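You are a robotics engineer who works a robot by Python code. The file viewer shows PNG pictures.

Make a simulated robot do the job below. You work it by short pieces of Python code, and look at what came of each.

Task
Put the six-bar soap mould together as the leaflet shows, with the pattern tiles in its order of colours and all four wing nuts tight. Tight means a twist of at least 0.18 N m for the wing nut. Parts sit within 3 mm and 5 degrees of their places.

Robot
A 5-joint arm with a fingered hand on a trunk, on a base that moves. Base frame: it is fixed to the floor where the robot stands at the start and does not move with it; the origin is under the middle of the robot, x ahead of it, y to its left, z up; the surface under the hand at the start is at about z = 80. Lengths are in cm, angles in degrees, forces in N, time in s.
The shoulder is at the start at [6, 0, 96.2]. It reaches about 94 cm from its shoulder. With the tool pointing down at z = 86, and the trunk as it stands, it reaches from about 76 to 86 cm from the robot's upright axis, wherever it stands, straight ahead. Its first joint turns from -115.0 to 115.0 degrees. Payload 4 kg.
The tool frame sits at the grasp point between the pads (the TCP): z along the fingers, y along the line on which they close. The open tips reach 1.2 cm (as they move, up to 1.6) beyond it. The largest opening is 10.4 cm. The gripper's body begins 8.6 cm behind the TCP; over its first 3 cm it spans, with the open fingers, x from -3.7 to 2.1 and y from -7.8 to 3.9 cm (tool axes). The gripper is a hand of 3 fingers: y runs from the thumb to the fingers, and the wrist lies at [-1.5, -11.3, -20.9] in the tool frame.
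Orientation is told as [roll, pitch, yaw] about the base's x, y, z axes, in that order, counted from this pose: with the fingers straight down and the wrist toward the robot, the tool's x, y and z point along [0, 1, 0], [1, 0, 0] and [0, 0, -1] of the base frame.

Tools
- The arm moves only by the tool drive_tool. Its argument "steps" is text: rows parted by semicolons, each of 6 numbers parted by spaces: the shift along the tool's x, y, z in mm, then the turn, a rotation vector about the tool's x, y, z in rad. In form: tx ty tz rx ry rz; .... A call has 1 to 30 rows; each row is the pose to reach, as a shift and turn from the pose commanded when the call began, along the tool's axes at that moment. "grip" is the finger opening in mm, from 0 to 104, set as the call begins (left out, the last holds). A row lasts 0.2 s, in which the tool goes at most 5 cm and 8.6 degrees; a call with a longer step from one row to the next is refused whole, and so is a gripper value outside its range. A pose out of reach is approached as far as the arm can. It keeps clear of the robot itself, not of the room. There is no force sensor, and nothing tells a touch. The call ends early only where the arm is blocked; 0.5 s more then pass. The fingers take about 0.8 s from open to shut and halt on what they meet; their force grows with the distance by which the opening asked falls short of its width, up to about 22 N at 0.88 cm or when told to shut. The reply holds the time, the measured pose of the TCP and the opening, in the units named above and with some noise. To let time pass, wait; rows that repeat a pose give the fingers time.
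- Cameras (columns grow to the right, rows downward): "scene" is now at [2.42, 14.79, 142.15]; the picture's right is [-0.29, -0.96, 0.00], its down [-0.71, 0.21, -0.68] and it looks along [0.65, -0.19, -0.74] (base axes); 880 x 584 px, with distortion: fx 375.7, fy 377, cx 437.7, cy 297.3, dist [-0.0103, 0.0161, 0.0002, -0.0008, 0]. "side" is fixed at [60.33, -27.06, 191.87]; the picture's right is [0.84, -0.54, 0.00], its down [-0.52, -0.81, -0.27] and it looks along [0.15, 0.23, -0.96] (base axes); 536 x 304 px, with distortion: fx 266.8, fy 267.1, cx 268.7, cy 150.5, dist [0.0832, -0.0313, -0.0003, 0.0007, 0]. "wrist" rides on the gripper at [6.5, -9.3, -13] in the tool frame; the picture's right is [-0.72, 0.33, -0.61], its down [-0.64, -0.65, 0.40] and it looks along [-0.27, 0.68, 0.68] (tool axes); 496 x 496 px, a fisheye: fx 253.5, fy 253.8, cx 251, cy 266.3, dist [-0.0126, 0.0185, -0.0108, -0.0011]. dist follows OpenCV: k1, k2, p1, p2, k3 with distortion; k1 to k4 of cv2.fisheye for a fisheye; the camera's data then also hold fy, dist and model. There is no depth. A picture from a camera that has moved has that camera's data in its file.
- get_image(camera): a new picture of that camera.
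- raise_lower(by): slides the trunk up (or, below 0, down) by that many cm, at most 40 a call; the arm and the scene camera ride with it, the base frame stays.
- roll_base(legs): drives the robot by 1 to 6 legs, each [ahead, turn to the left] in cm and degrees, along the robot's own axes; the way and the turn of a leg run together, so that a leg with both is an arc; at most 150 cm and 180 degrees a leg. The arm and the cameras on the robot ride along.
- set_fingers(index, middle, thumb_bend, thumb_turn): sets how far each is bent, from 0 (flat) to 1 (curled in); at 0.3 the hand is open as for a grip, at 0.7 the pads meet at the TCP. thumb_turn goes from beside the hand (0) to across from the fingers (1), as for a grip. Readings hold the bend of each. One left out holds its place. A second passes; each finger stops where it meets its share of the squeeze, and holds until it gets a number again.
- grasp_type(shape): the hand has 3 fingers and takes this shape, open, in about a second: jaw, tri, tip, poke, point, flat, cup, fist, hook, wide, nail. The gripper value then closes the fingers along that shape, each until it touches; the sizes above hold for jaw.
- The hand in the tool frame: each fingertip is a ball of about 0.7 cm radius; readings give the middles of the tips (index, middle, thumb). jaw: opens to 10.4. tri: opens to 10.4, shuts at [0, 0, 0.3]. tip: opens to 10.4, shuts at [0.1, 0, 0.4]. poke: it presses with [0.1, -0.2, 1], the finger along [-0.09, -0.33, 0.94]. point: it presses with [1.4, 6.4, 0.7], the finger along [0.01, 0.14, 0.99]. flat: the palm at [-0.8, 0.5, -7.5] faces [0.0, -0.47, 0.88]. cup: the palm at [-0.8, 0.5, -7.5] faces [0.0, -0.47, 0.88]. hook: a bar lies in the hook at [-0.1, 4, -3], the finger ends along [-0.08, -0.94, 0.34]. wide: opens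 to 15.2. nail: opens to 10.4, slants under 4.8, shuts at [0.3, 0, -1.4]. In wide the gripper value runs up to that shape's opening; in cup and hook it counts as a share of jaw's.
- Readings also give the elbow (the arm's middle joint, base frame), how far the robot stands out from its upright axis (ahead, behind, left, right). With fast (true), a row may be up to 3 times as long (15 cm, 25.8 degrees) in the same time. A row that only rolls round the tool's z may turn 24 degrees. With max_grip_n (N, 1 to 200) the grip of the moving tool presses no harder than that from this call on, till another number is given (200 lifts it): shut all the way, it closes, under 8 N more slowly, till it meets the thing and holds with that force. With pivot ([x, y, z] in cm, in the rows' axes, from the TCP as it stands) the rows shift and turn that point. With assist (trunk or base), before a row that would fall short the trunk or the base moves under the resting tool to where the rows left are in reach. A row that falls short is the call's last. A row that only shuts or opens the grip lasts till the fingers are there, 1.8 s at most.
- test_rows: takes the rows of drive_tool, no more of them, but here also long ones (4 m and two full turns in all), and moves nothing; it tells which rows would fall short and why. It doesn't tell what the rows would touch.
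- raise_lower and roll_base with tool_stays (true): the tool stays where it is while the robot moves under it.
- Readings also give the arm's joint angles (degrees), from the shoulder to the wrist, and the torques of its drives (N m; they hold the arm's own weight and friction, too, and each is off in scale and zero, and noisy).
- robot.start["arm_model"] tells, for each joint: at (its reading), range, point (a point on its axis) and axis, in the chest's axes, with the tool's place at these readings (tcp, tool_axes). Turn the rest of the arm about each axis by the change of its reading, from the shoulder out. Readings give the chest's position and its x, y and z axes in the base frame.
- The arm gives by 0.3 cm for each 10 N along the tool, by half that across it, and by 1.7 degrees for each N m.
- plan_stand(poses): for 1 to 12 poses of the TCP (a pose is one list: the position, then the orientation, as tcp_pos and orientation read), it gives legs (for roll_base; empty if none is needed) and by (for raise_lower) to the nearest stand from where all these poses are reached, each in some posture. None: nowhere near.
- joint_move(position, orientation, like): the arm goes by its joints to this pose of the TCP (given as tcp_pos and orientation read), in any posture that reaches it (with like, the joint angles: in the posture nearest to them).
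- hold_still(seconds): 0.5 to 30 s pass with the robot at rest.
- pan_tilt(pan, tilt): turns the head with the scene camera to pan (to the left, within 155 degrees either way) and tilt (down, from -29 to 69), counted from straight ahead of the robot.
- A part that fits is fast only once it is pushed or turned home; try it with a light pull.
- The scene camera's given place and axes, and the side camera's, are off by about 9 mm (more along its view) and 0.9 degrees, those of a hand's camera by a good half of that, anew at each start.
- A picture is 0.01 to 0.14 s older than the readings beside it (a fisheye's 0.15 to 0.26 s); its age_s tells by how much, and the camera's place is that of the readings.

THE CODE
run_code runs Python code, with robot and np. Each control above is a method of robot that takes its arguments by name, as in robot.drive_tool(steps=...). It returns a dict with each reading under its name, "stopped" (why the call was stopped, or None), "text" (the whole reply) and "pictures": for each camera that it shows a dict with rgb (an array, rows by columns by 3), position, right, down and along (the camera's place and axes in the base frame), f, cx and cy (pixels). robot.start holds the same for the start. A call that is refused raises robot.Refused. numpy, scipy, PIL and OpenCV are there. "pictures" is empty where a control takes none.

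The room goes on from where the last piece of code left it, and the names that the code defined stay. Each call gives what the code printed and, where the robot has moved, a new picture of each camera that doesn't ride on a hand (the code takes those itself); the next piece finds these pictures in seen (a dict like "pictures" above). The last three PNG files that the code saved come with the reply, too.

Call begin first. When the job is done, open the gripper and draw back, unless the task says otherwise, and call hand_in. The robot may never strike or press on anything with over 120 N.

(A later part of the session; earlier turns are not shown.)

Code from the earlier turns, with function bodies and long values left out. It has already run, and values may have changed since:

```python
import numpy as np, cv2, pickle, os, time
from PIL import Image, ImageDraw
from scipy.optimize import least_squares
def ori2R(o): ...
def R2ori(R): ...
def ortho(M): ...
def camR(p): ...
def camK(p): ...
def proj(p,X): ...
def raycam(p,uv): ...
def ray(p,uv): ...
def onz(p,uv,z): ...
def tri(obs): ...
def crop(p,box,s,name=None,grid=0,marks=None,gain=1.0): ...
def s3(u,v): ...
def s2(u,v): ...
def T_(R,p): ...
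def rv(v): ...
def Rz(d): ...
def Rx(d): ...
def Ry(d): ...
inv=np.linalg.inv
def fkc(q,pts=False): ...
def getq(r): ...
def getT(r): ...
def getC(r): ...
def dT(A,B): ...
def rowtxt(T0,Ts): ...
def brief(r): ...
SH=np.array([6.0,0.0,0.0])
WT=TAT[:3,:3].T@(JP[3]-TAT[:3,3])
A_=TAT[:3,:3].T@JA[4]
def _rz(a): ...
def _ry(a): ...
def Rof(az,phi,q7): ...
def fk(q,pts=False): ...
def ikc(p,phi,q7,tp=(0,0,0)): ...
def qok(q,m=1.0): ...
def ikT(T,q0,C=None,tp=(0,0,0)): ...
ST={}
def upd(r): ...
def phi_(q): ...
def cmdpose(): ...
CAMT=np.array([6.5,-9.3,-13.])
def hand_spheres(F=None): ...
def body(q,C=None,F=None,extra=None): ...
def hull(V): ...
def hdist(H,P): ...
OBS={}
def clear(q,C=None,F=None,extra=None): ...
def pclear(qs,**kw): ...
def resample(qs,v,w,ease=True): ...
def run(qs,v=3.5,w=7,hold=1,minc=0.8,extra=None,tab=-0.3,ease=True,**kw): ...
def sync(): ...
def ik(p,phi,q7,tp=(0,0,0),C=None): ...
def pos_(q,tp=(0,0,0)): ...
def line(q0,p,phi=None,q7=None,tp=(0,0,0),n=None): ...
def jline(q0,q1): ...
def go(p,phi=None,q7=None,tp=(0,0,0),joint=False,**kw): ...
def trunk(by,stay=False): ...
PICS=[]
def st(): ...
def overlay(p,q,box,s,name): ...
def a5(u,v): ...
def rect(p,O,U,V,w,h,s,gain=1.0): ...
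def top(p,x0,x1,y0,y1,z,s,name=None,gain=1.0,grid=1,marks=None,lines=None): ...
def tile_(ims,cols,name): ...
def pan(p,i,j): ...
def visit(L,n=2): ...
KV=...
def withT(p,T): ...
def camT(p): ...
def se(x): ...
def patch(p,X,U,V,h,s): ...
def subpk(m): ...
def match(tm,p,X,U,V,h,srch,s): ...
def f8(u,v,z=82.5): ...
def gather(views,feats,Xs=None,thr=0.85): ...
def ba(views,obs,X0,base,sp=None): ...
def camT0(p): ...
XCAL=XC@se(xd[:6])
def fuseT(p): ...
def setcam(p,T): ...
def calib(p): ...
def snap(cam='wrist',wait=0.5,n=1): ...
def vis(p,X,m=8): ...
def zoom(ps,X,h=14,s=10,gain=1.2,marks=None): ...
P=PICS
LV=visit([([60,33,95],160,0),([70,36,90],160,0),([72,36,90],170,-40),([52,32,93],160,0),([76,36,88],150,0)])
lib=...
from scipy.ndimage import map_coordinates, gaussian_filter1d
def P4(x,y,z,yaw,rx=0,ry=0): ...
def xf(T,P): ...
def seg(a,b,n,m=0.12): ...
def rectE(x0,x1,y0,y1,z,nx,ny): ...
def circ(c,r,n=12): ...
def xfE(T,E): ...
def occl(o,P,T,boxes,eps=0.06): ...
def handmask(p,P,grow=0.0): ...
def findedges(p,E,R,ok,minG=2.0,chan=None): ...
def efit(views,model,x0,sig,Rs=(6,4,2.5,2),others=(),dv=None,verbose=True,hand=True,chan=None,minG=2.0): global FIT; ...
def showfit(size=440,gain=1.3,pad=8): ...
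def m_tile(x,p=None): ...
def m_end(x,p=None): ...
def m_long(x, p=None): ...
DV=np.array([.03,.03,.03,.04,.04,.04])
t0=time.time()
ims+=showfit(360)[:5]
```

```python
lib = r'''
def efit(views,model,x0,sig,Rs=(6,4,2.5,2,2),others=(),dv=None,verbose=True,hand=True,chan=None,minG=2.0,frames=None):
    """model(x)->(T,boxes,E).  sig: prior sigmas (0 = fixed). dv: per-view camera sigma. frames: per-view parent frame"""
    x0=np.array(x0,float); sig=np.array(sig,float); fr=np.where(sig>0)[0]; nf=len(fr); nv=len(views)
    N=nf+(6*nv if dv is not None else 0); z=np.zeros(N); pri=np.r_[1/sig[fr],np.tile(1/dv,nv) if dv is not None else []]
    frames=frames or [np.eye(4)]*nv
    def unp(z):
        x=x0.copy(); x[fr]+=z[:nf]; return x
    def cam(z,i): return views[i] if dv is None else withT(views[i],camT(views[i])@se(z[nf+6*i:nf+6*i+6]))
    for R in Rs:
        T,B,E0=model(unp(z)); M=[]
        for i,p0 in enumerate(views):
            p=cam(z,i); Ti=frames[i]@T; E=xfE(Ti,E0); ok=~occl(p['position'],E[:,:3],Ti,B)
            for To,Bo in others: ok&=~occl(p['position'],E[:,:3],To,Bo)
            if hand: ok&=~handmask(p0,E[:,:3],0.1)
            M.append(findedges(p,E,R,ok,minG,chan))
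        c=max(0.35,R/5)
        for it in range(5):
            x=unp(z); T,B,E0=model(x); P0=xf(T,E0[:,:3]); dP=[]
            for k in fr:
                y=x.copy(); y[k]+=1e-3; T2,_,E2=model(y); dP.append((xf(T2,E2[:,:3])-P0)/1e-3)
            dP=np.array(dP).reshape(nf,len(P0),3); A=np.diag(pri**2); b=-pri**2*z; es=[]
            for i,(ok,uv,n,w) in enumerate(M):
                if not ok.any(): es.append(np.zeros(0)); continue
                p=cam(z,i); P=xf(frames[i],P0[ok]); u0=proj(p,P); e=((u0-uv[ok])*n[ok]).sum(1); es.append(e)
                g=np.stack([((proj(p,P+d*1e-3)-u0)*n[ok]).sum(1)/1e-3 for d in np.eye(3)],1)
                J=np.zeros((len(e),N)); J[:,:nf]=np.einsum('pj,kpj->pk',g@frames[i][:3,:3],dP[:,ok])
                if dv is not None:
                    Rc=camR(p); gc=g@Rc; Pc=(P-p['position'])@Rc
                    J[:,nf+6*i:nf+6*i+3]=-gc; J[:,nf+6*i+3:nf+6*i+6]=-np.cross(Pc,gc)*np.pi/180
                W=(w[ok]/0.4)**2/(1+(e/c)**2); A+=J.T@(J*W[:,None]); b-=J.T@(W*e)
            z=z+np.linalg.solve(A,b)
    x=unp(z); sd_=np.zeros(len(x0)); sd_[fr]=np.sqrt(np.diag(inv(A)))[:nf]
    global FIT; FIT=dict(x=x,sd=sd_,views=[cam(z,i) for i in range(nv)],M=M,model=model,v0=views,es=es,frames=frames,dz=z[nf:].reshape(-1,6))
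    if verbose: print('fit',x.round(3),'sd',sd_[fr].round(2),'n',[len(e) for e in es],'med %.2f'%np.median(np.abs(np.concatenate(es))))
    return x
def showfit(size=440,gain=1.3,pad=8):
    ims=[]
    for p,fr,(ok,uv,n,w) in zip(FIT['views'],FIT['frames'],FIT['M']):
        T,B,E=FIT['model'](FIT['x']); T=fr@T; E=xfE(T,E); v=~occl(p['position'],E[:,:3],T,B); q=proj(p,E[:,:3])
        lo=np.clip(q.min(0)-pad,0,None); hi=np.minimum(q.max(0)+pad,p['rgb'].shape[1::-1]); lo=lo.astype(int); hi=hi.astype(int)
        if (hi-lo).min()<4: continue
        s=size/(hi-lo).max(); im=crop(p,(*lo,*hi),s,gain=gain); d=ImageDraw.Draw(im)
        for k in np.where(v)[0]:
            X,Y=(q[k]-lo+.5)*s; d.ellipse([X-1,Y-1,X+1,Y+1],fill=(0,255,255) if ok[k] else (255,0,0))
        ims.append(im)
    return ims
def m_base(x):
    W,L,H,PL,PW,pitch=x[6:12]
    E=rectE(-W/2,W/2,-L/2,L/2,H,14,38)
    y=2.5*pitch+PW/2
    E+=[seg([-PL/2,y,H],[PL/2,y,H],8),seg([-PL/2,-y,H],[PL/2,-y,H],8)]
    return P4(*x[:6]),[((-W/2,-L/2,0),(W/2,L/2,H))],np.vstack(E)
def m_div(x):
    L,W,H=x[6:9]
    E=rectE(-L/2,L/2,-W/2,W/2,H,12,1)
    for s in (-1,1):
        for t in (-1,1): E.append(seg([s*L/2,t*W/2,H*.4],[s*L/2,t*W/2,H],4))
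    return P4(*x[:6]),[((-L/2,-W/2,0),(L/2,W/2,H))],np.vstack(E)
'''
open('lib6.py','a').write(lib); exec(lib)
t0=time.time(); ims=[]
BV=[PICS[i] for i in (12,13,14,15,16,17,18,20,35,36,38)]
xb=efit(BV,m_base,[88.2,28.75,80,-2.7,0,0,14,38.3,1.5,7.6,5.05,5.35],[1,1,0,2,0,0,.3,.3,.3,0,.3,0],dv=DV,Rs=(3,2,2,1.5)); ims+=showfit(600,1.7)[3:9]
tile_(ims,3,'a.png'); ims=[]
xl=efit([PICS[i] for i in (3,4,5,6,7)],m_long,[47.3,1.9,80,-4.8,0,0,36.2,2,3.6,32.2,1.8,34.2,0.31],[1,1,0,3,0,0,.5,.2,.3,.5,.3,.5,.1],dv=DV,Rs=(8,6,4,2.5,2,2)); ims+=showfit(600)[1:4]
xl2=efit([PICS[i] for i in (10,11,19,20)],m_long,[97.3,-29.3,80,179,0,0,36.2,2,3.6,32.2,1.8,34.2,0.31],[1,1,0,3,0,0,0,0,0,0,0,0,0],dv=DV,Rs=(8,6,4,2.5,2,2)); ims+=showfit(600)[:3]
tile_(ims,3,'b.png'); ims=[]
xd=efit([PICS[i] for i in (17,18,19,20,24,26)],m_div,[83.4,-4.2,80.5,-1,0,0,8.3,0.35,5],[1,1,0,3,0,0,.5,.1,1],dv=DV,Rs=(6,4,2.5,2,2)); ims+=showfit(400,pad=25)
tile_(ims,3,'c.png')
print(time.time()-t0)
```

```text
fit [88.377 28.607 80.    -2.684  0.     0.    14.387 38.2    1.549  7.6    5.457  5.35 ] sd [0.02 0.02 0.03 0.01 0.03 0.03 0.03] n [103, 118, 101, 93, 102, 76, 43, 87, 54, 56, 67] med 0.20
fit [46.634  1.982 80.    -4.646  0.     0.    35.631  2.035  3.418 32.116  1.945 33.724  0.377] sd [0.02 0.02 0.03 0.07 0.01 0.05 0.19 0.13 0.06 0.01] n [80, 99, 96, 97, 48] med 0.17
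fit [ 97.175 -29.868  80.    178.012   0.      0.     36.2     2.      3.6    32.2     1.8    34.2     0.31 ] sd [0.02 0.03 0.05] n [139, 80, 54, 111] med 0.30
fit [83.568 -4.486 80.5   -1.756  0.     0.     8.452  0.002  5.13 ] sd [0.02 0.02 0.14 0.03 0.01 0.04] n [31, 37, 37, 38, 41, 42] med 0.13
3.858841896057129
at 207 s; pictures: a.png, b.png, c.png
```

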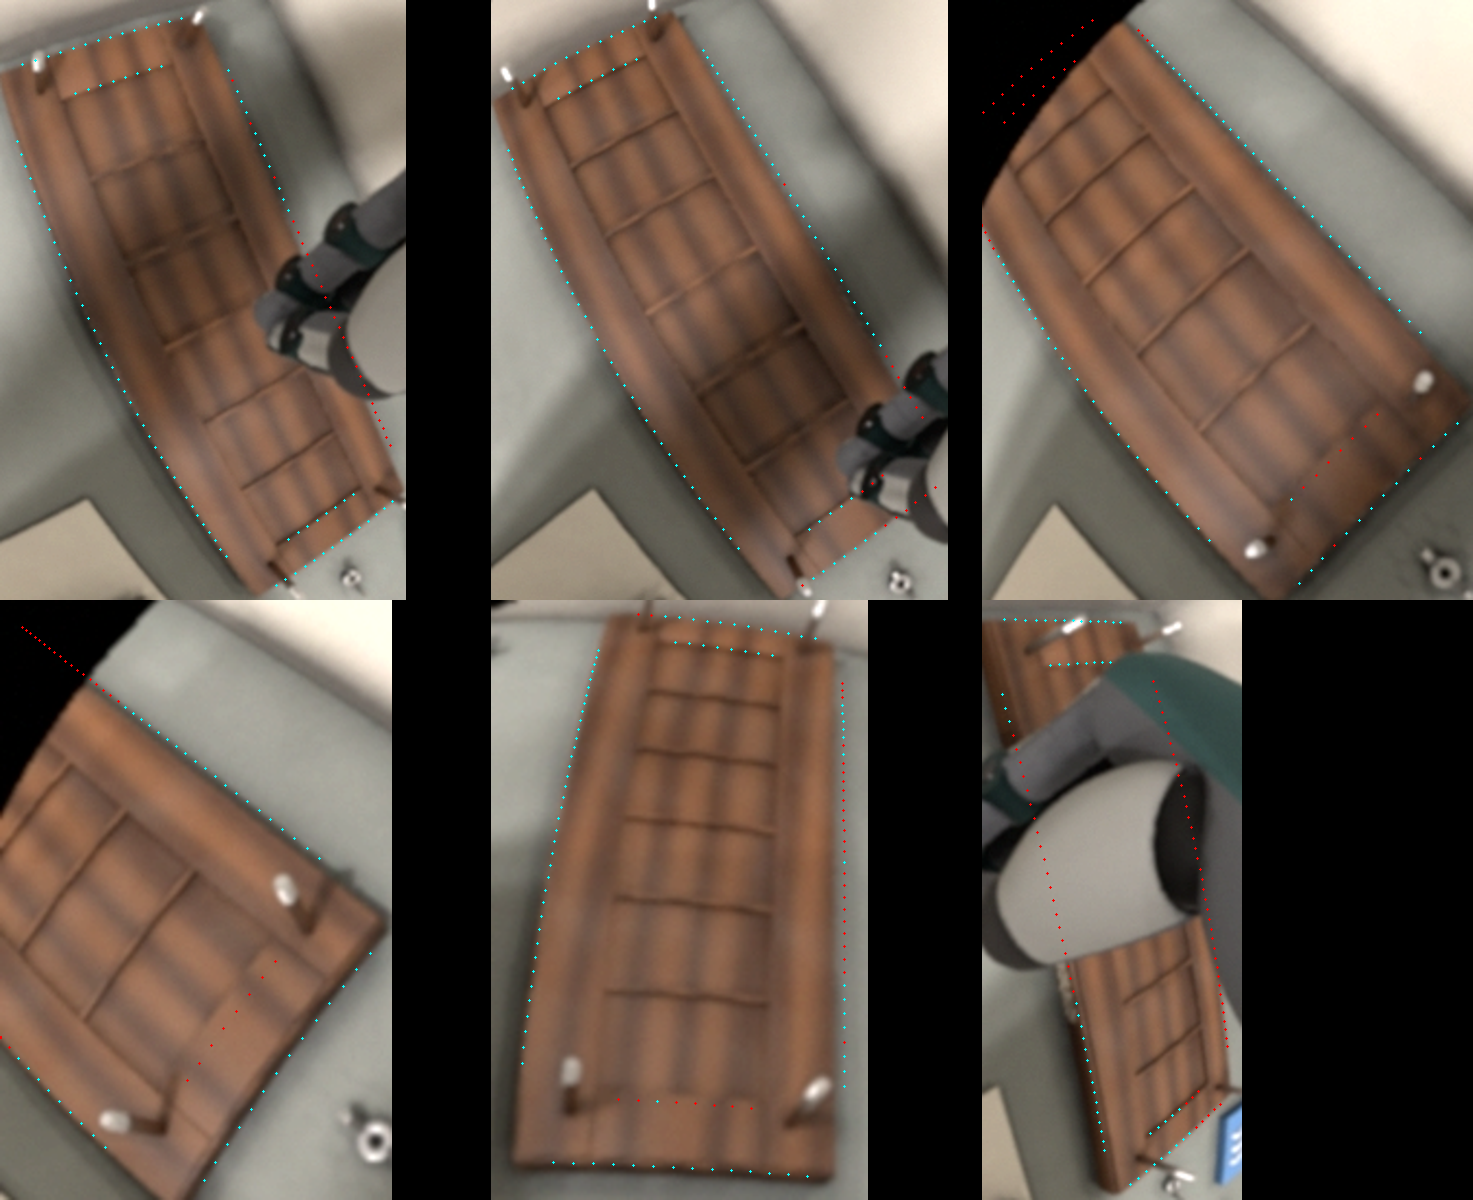

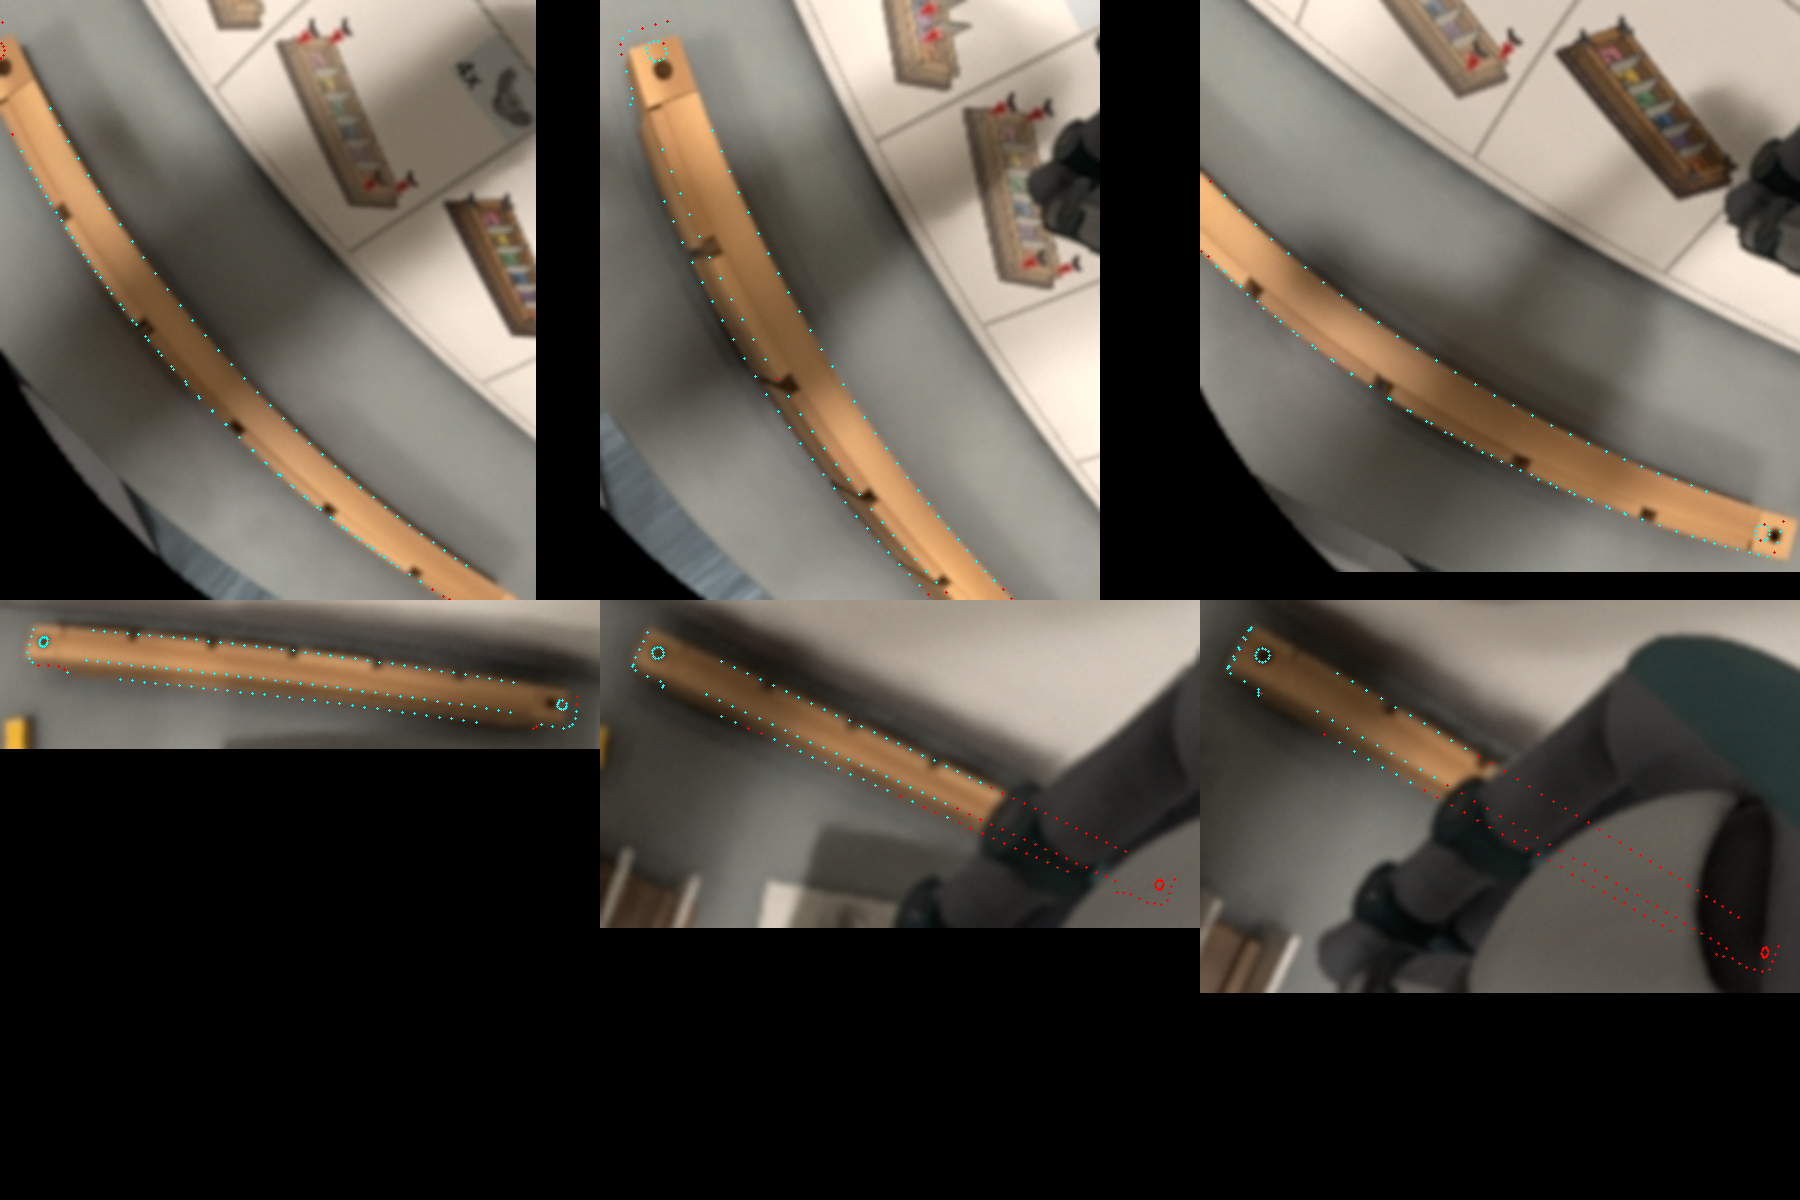

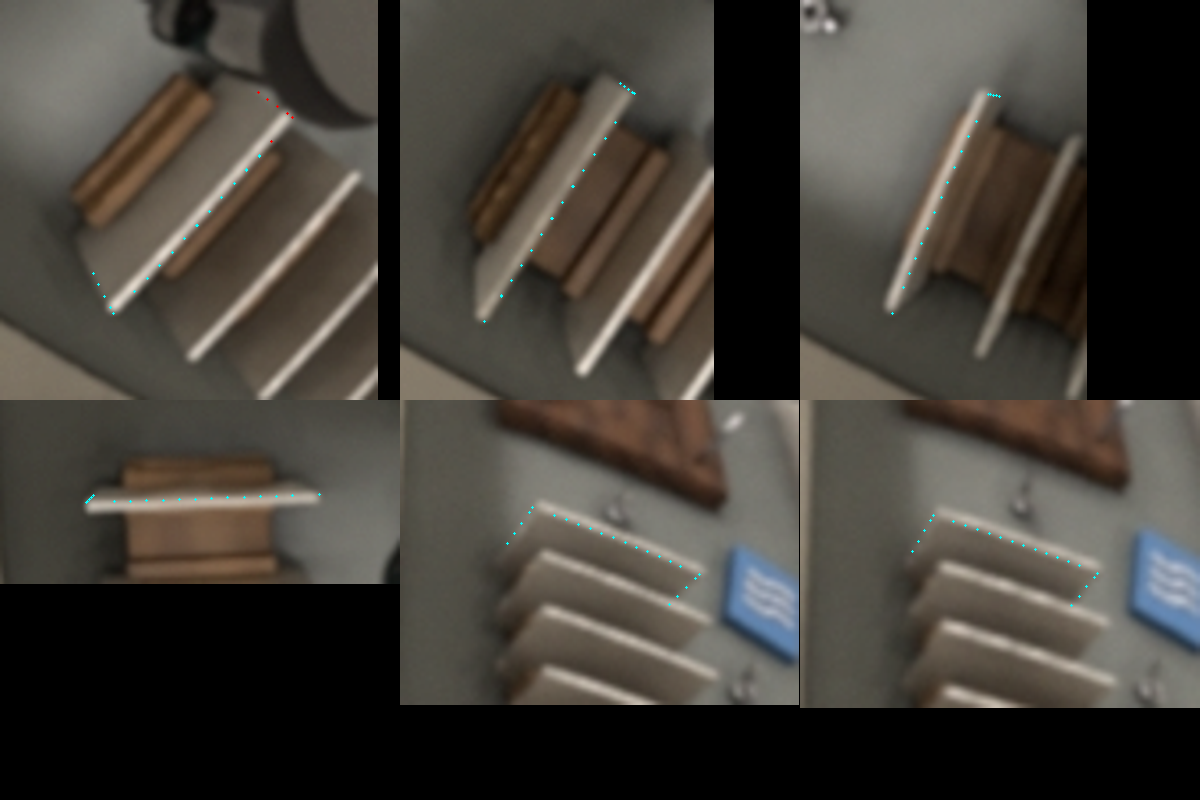

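```python
def topT(p,T,x0,x1,y0,y1,z,s,**kw):
    return top(withT(p,inv(T)@camT(p)),x0,x1,y0,y1,z,s,**kw)
Tl=P4(46.63,1.6,80,-4.65)
tile_([topT(PICS[i],Tl,-2,2,-19,19,3.5,48,gain=1.3) for i in (4,5,6,7,3)],1,'a.png')
Tb=P4(88.2,28.7,80,-2.7)
ims=[]
for sx,sy,ids in [(1,1,(14,15,16,35,38)),(-1,1,(14,15,16,35,38)),(1,-1,(15,17,18,19,20)),(-1,-1,(16,17,18,20,38))]:
    M=xf(Tb,[[4.75*sx,17.1*sy,z] for z in (1.5,5,6.7)])
    ims+=zoom([PICS[i] for i in ids],xf(Tb,[4.75*sx,17.1*sy,4])[0],h=22,s=8,gain=1.5,marks=M)
tile_(ims,5,'b.png')
```

```text
at 207 s; pictures: a.png, b.png
```

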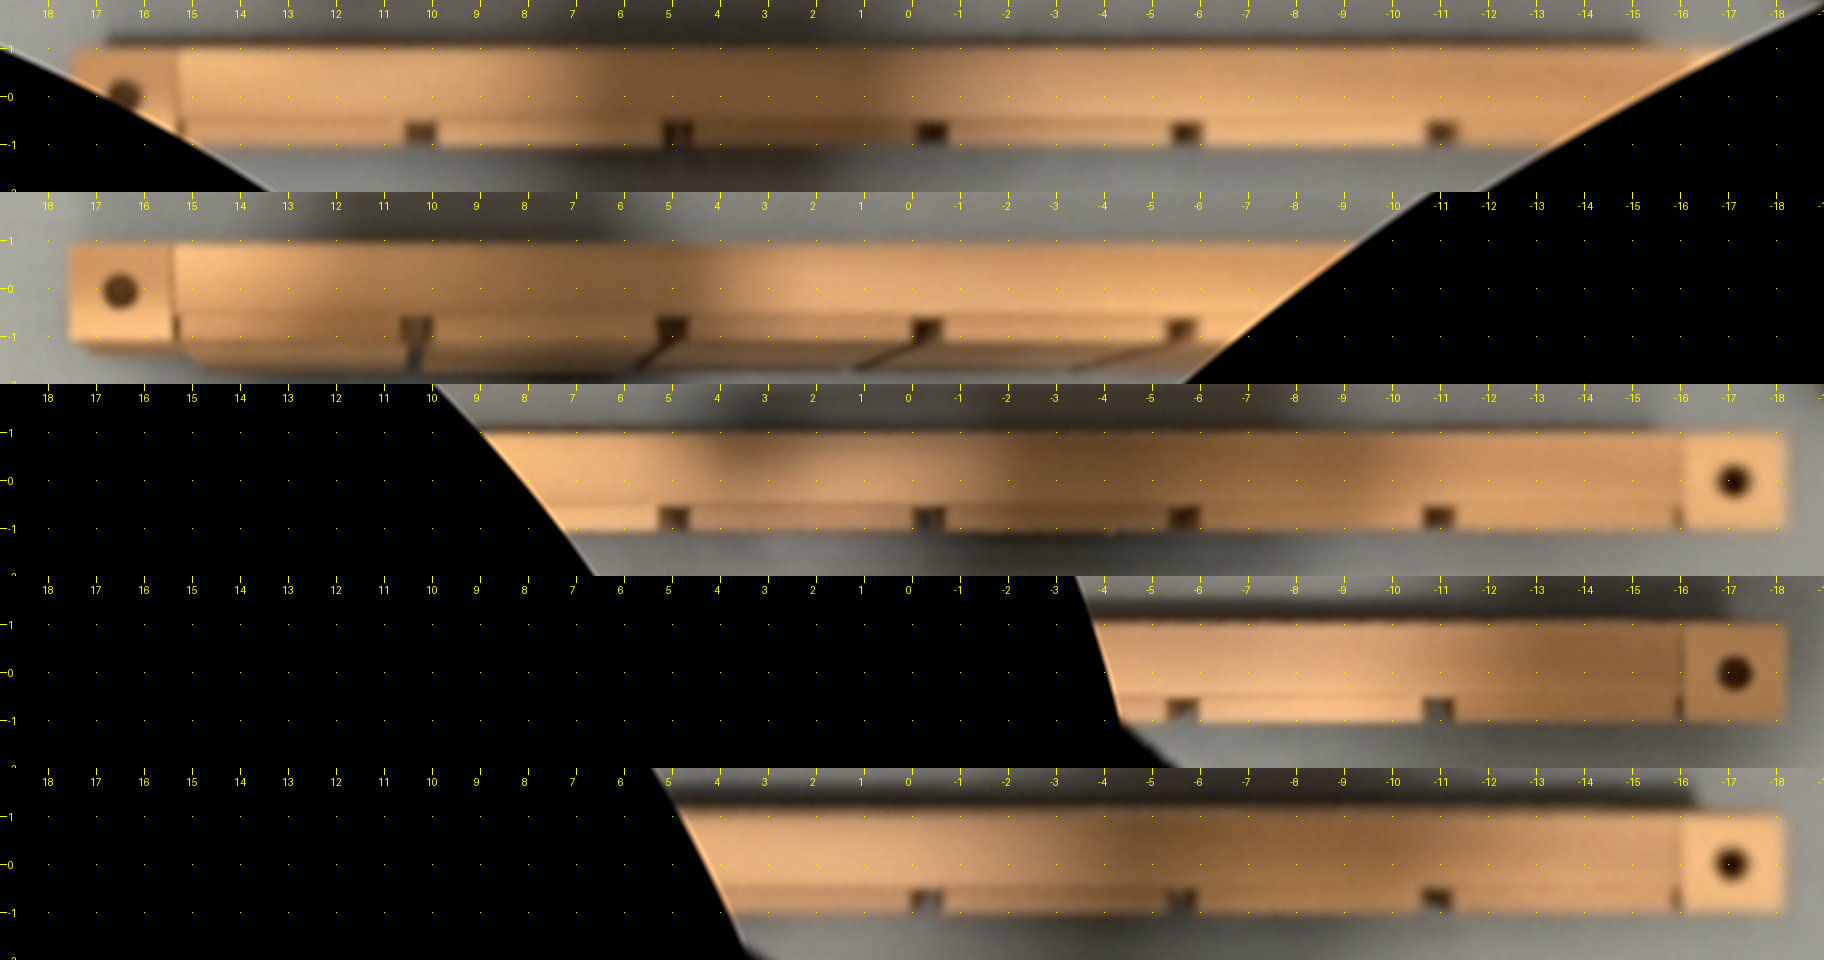

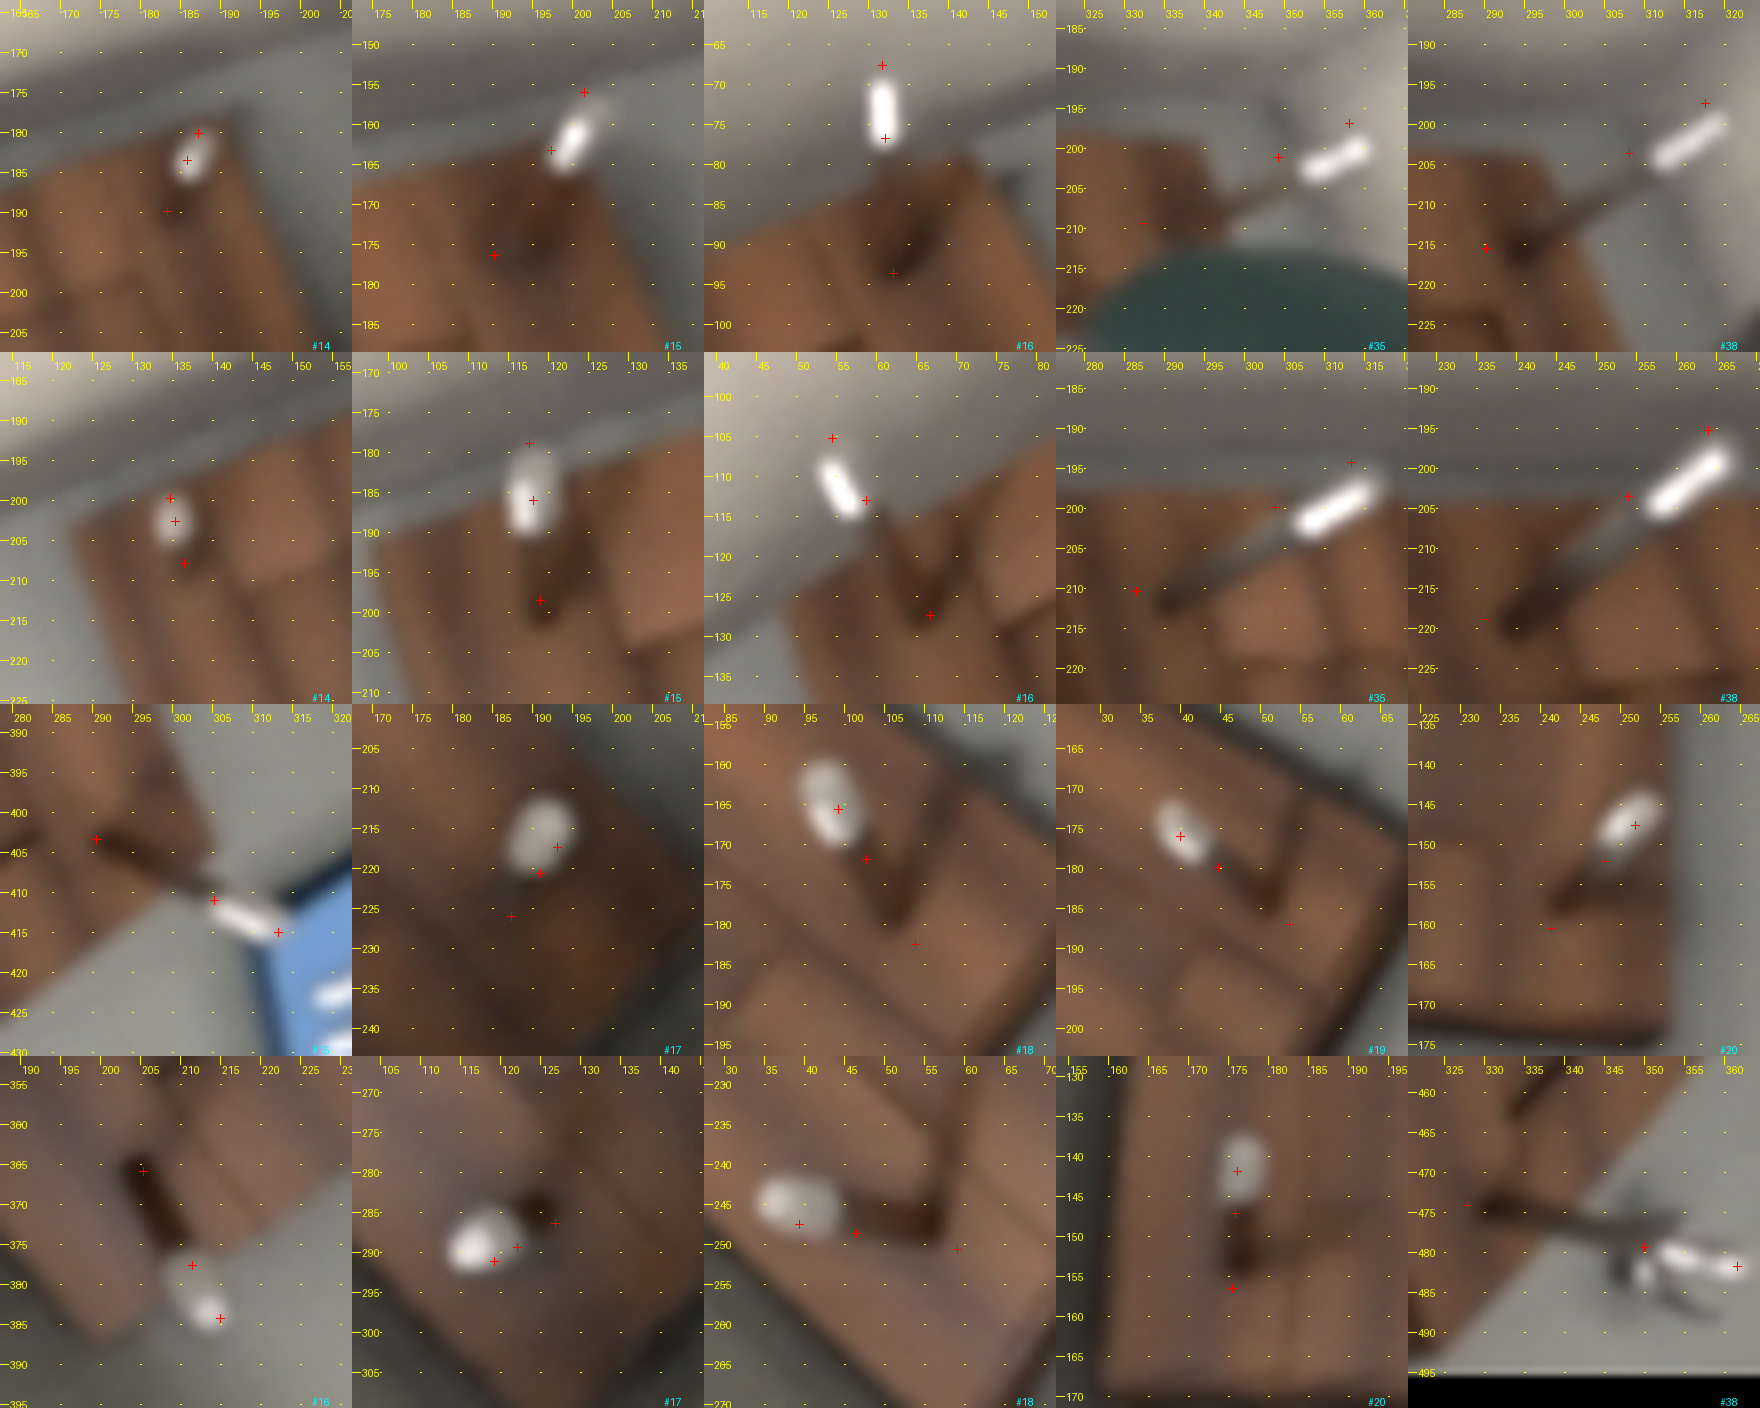

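```python
SO=[((1,1,0),[(14,186.7,183.3),(15,200.8,161.5),(16,131.7,73.5),(35,356.5,201.3),(38,315.7,202)]),
((-1,1,0),[(14,134.2,202.5),(15,118,185.2),(16,55.5,111.5),(35,311.5,199.7),(38,261,201.5)]),
((1,-1,0),[(15,309.3,413.3),(17,191.3,216),(18,98.3,165),(19,40.3,175.5),(20,251.2,147.2)]),
((-1,-1,0),[(16,212,380.5),(17,118,288.5),(18,39.3,245),(20,176.4,140.7)]),
((1,1,1),[(38,294.5,215.5),(16,132,92.3)]),((-1,1,1),[(15,119,199.7),(16,64.7,127),(35,291,211.5),(38,239.5,219)]),
((1,-1,1),[(15,291.3,403.5),(18,106,178),(19,51,183.5),(20,243,157)]),((-1,-1,1),[(16,204.3,365.7),(17,125,284.7),(18,55,247.3),(20,176,152.8),(38,330.7,474.5)])]
for k,o in SO: print(k,tri([(PICS[i],(u,v)) for i,u,v in o]))
def f(x):
    out=[]
    for (sx,sy,k),o in SO:
        X=xf(P4(x[0],x[1],80,x[2]),[sx*x[3]/2,sy*x[4]/2,x[5+k]])
        for i,u,v in o: out+=list(proj(PICS[i],X)[0]-[u,v])
    return np.array(out)
s=least_squares(f,[88.2,28.7,-2.7,9.5,33.6,6.3,1.9],loss='soft_l1',f_scale=.5); print(s.x,np.sqrt((s.fun**2).mean()))
TB=P4(s.x[0],s.x[1],80,s.x[2])
tile_([topT(PICS[i],TB,-7.5,7.5,-20,20,s.x[6],44,gain=1.8) for i in (15,16,17)],1,'a.png')
```

```text
(1, 1, 0) (array([93.557, 45.117, 86.263]), [0.46, 0.33, 0.6, 0.47, 0.21])
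(-1, 1, 0) (array([84.077, 45.587, 86.209]), [1.06, 0.56, 0.74, 0.93, 0.37])
(1, -1, 0) (array([92.177, 11.678, 86.23 ]), [1.53, 0.55, 0.82, 0.73, 0.24])
(-1, -1, 0) (array([82.677, 12.176, 86.285]), [0.44, 0.63, 0.69, 0.15])
(1, 1, 1) (array([93.454, 45.168, 82.392]), [0.15, 0.15])
(-1, 1, 1) (array([84.09 , 45.575, 82.329]), [0.3, 0.33, 0.57, 0.86])
(1, -1, 1) (array([92.221, 11.776, 82.111]), [1.44, 0.6, 0.99, 0.22])
(-1, -1, 1) (array([82.673, 12.17 , 82.112]), [0.57, 0.87, 1.23, 0.14, 1.1])
[88.148 28.662 -2.429  9.536 33.467  6.198  2.238] 0.5970392930439984
at 207 s; pictures: a.png
```

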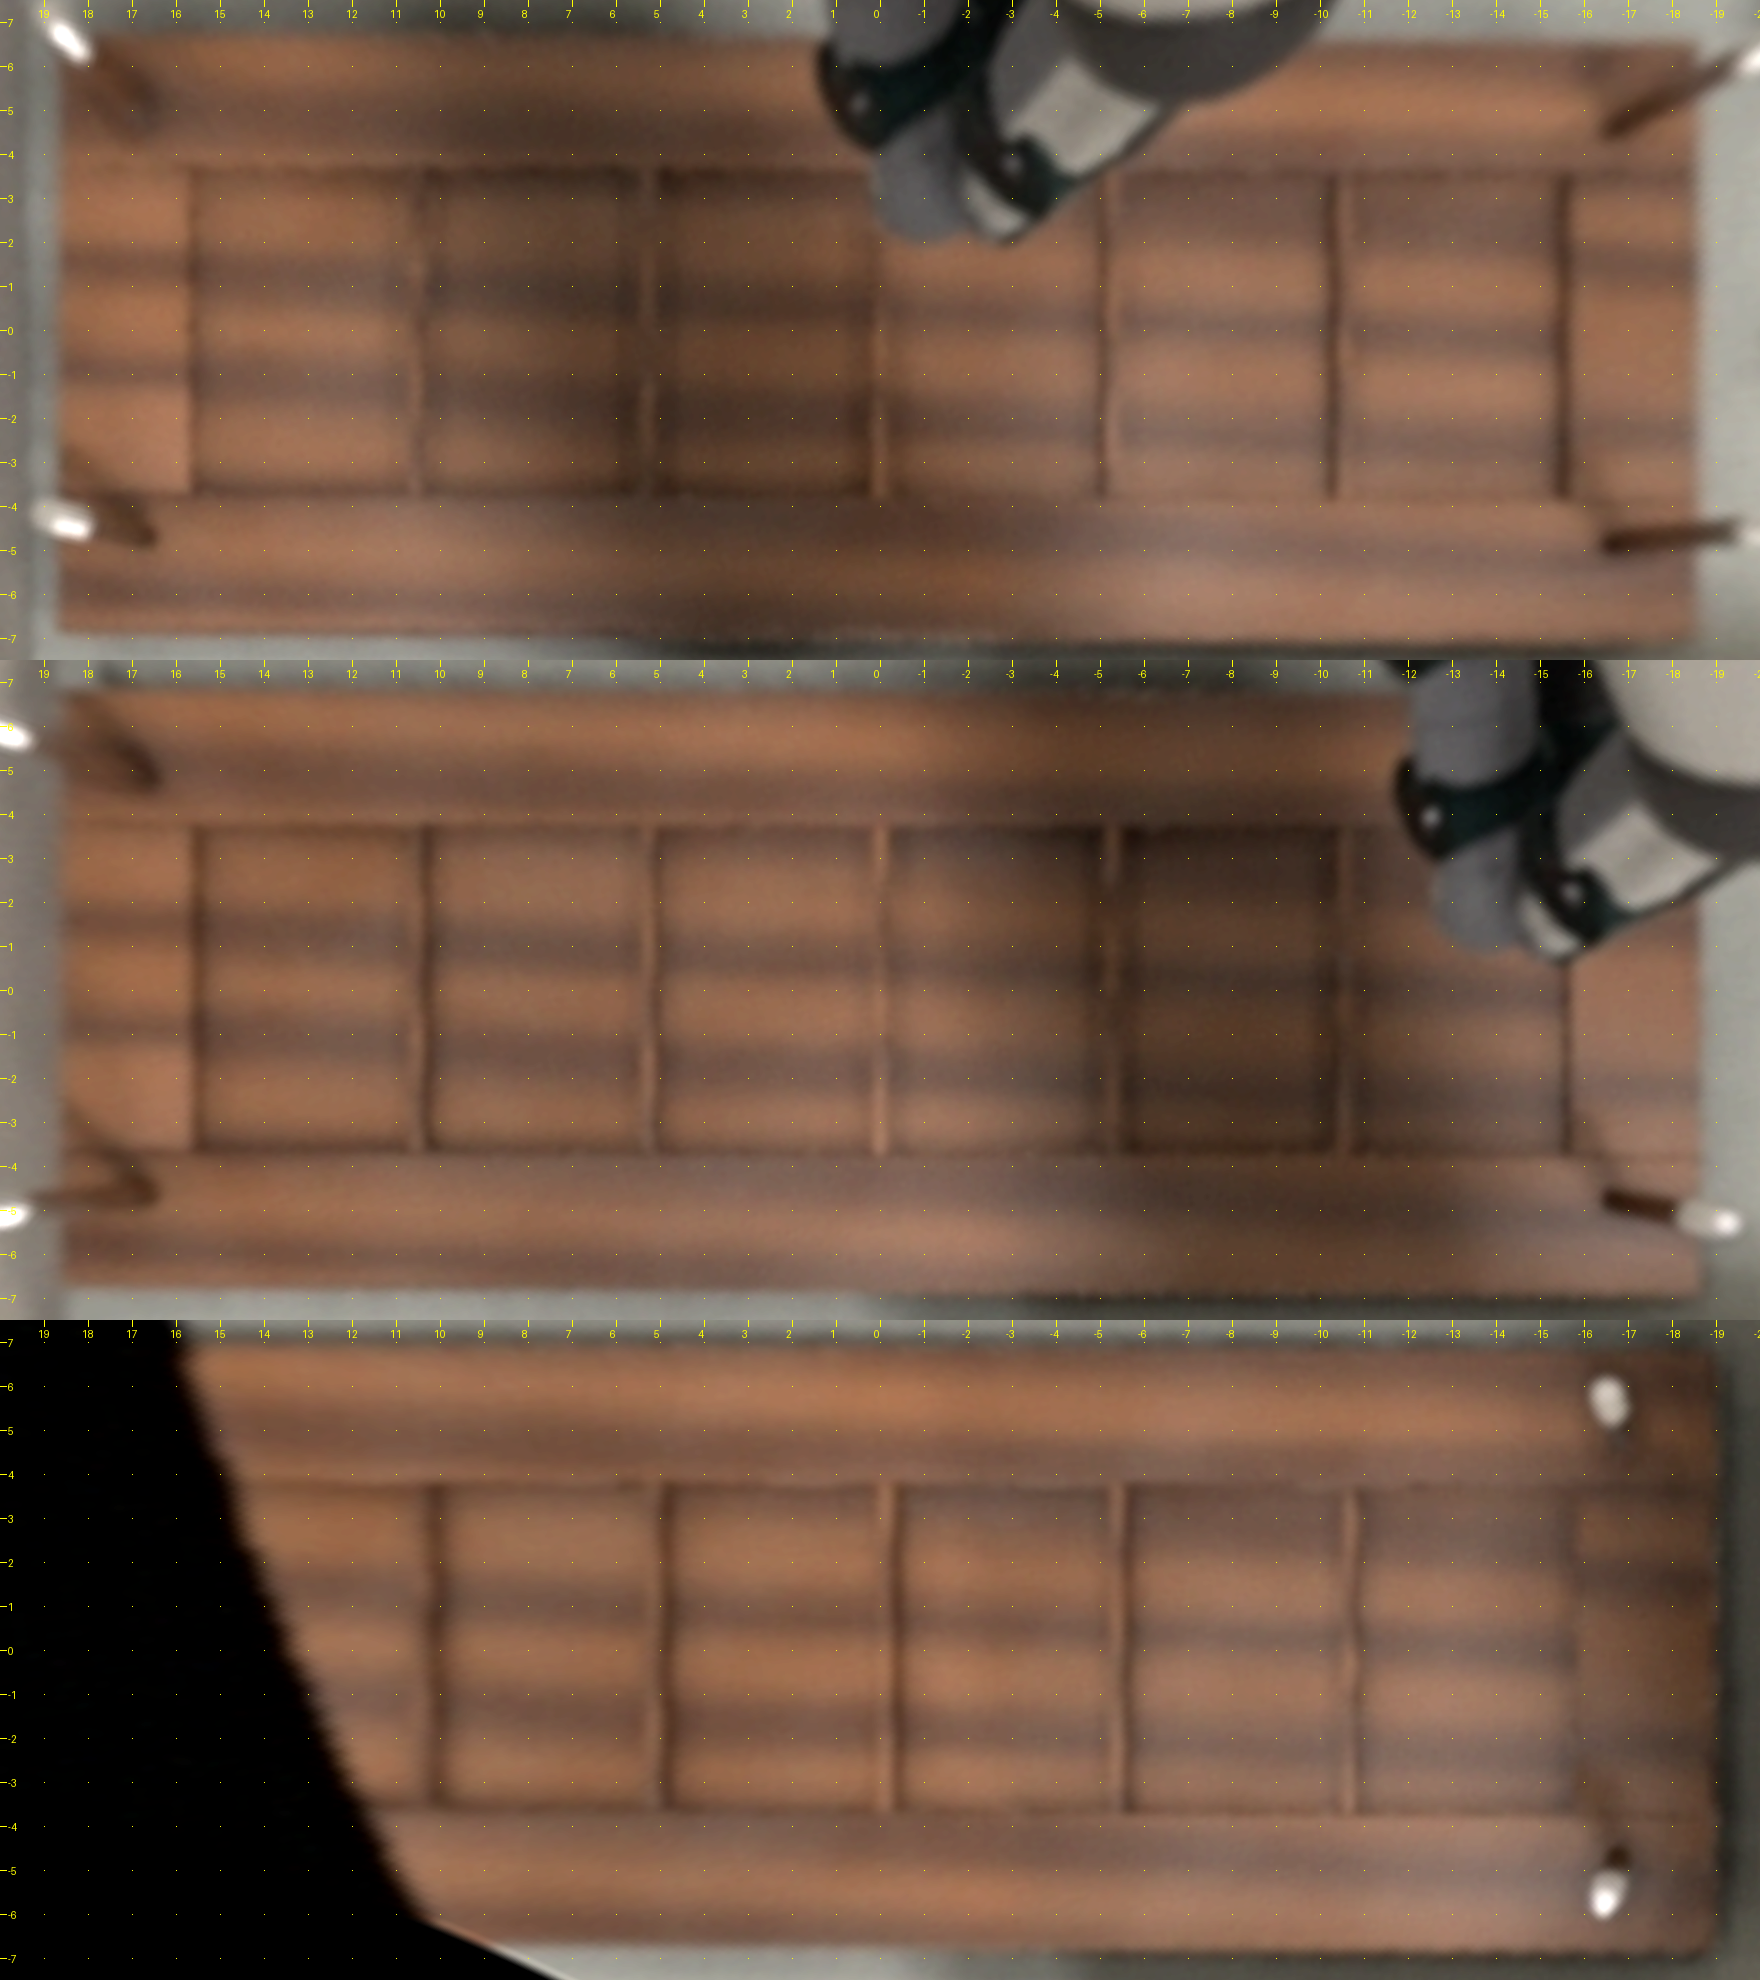

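```python
lib = r'''
def hand_spheres(F=None):
    F=ST['F'] if F is None else F
    S=[(WT,4.5)]+[(WT+A_*d,r) for d,r in ((3,4.3),(5.5,4.2),(8,3.8),(10.5,3.3))]+[(np.array([-0.8,-4.6,-10.]),3.0),(np.array([-0.8,-1.8,-9.]),2.8),(np.array([-0.6,1.0,-7.6]),2.5),(CAMT+[0.25,-0.35,-0.5],1.9),(np.array([4.3,-8,-14.5]),1.6),(np.array([2.2,-7,-15.]),1.6)]
    kn=[np.array([0.9,2.6,-5.8]),np.array([-1.3,2.6,-5.8]),np.array([0.6,-3.8,-8.])]
    for i in range(3):
        d=F[i]-kn[i]; L=np.linalg.norm(d); n=np.array([0,d[2],-d[1]])/L
        if i<2: h=np.sqrt(max(8.0**2-L*L,0.5))*0.42; mid=kn[i]+d*0.5+n*h
        else: h=np.sqrt(max(9.2**2-L*L,0.3))*0.42; mid=kn[i]+d*0.5-n*h
        r0,r1=(1.2,1.0) if i<2 else (1.7,1.2)
        S+=[(kn[i],r0),((kn[i]+mid)/2,(r0+r1)/2),(mid,r1),(mid*.6+F[i]*.4,0.95),(mid*.25+F[i]*.75,0.8),(F[i],0.7)]
    return np.array([s[0] for s in S]),np.array([s[1] for s in S])
def body(q,C=None,F=None,extra=None):
    C=ST['C'] if C is None else C
    T,E,W=fk(q,True); P,r=hand_spheres(F)
    if extra is not None: P=np.vstack([P,extra[0]]); r=np.r_[r,extra[1]]
    P=P@T[:3,:3].T+T[:3,3]
    ts=np.linspace(0,0.94,16); A=[E+(W-E)*t for t in ts]+[SH+(E-SH)*t for t in (0.2,0.4,0.6,0.8)]
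    P=np.vstack([P,A]); r=np.r_[r,6.5-2.0*np.minimum(ts*1.6,1),[7,7,7,7]]
    return P@C[:3,:3].T+C[:3,3],r
def plane2(a,b):
    a=np.array(a,float);b=np.array(b,float); d=(b-a)/np.linalg.norm(b-a); n=np.array([d[1],-d[0]]); return np.r_[n,0,-n@a]
PLANES={'left':plane2([43,50.0],[102,49.0]),'back':plane2([102.5,48],[101.6,-8]),'right':plane2([100,-78.8],[0,-77.2]),'table':np.array([0,0,1,-80.0])}
OBS['leaf']=hull([[56.2,23.2,80],[55.3,-19.4,80],[71.1,22.8,106.6],[70.3,-19.5,106.7],[71.5,22.8,106.4],[70.7,-19.5,106.5],[75.6,22.5,80],[74.6,-19.6,80]])
OBS['sign']=hull([[77.0,-25.2,80],[81.0,-49.4,80],[85.6,-23.8,96.2],[89.6,-47.9,96.1],[86.0,-23.8,96],[90,-47.9,95.9],[89.3,-23.2,80],[93.3,-47.4,80]])
'''
open('lib7.py','w').write(lib); exec(lib)
print(PLANES)
p=snap('scene'); overlay(p,ST['q'],np.array([300,140,620,420]),3.2,'a.png')
p=snap('side'); overlay(p,ST['q'],np.array([60,20,300,200]),4.5,'b.png')
tile_([top(PICS[i],74,104,-54,-14,80.3,22,gain=1.5,grid=2) for i in (10,11)],2,'c.png')
```

```text
{'left': array([-0.017, -1.   ,  0.   , 50.722]), 'back': array([ -1.   ,   0.016,   0.   , 101.715]), 'right': array([ 0.016,  1.   ,  0.   , 77.19 ]), 'table': array([  0.,   0.,   1., -80.])}
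at 208 s; pictures: scene, side, a.png, b.png, c.png
```

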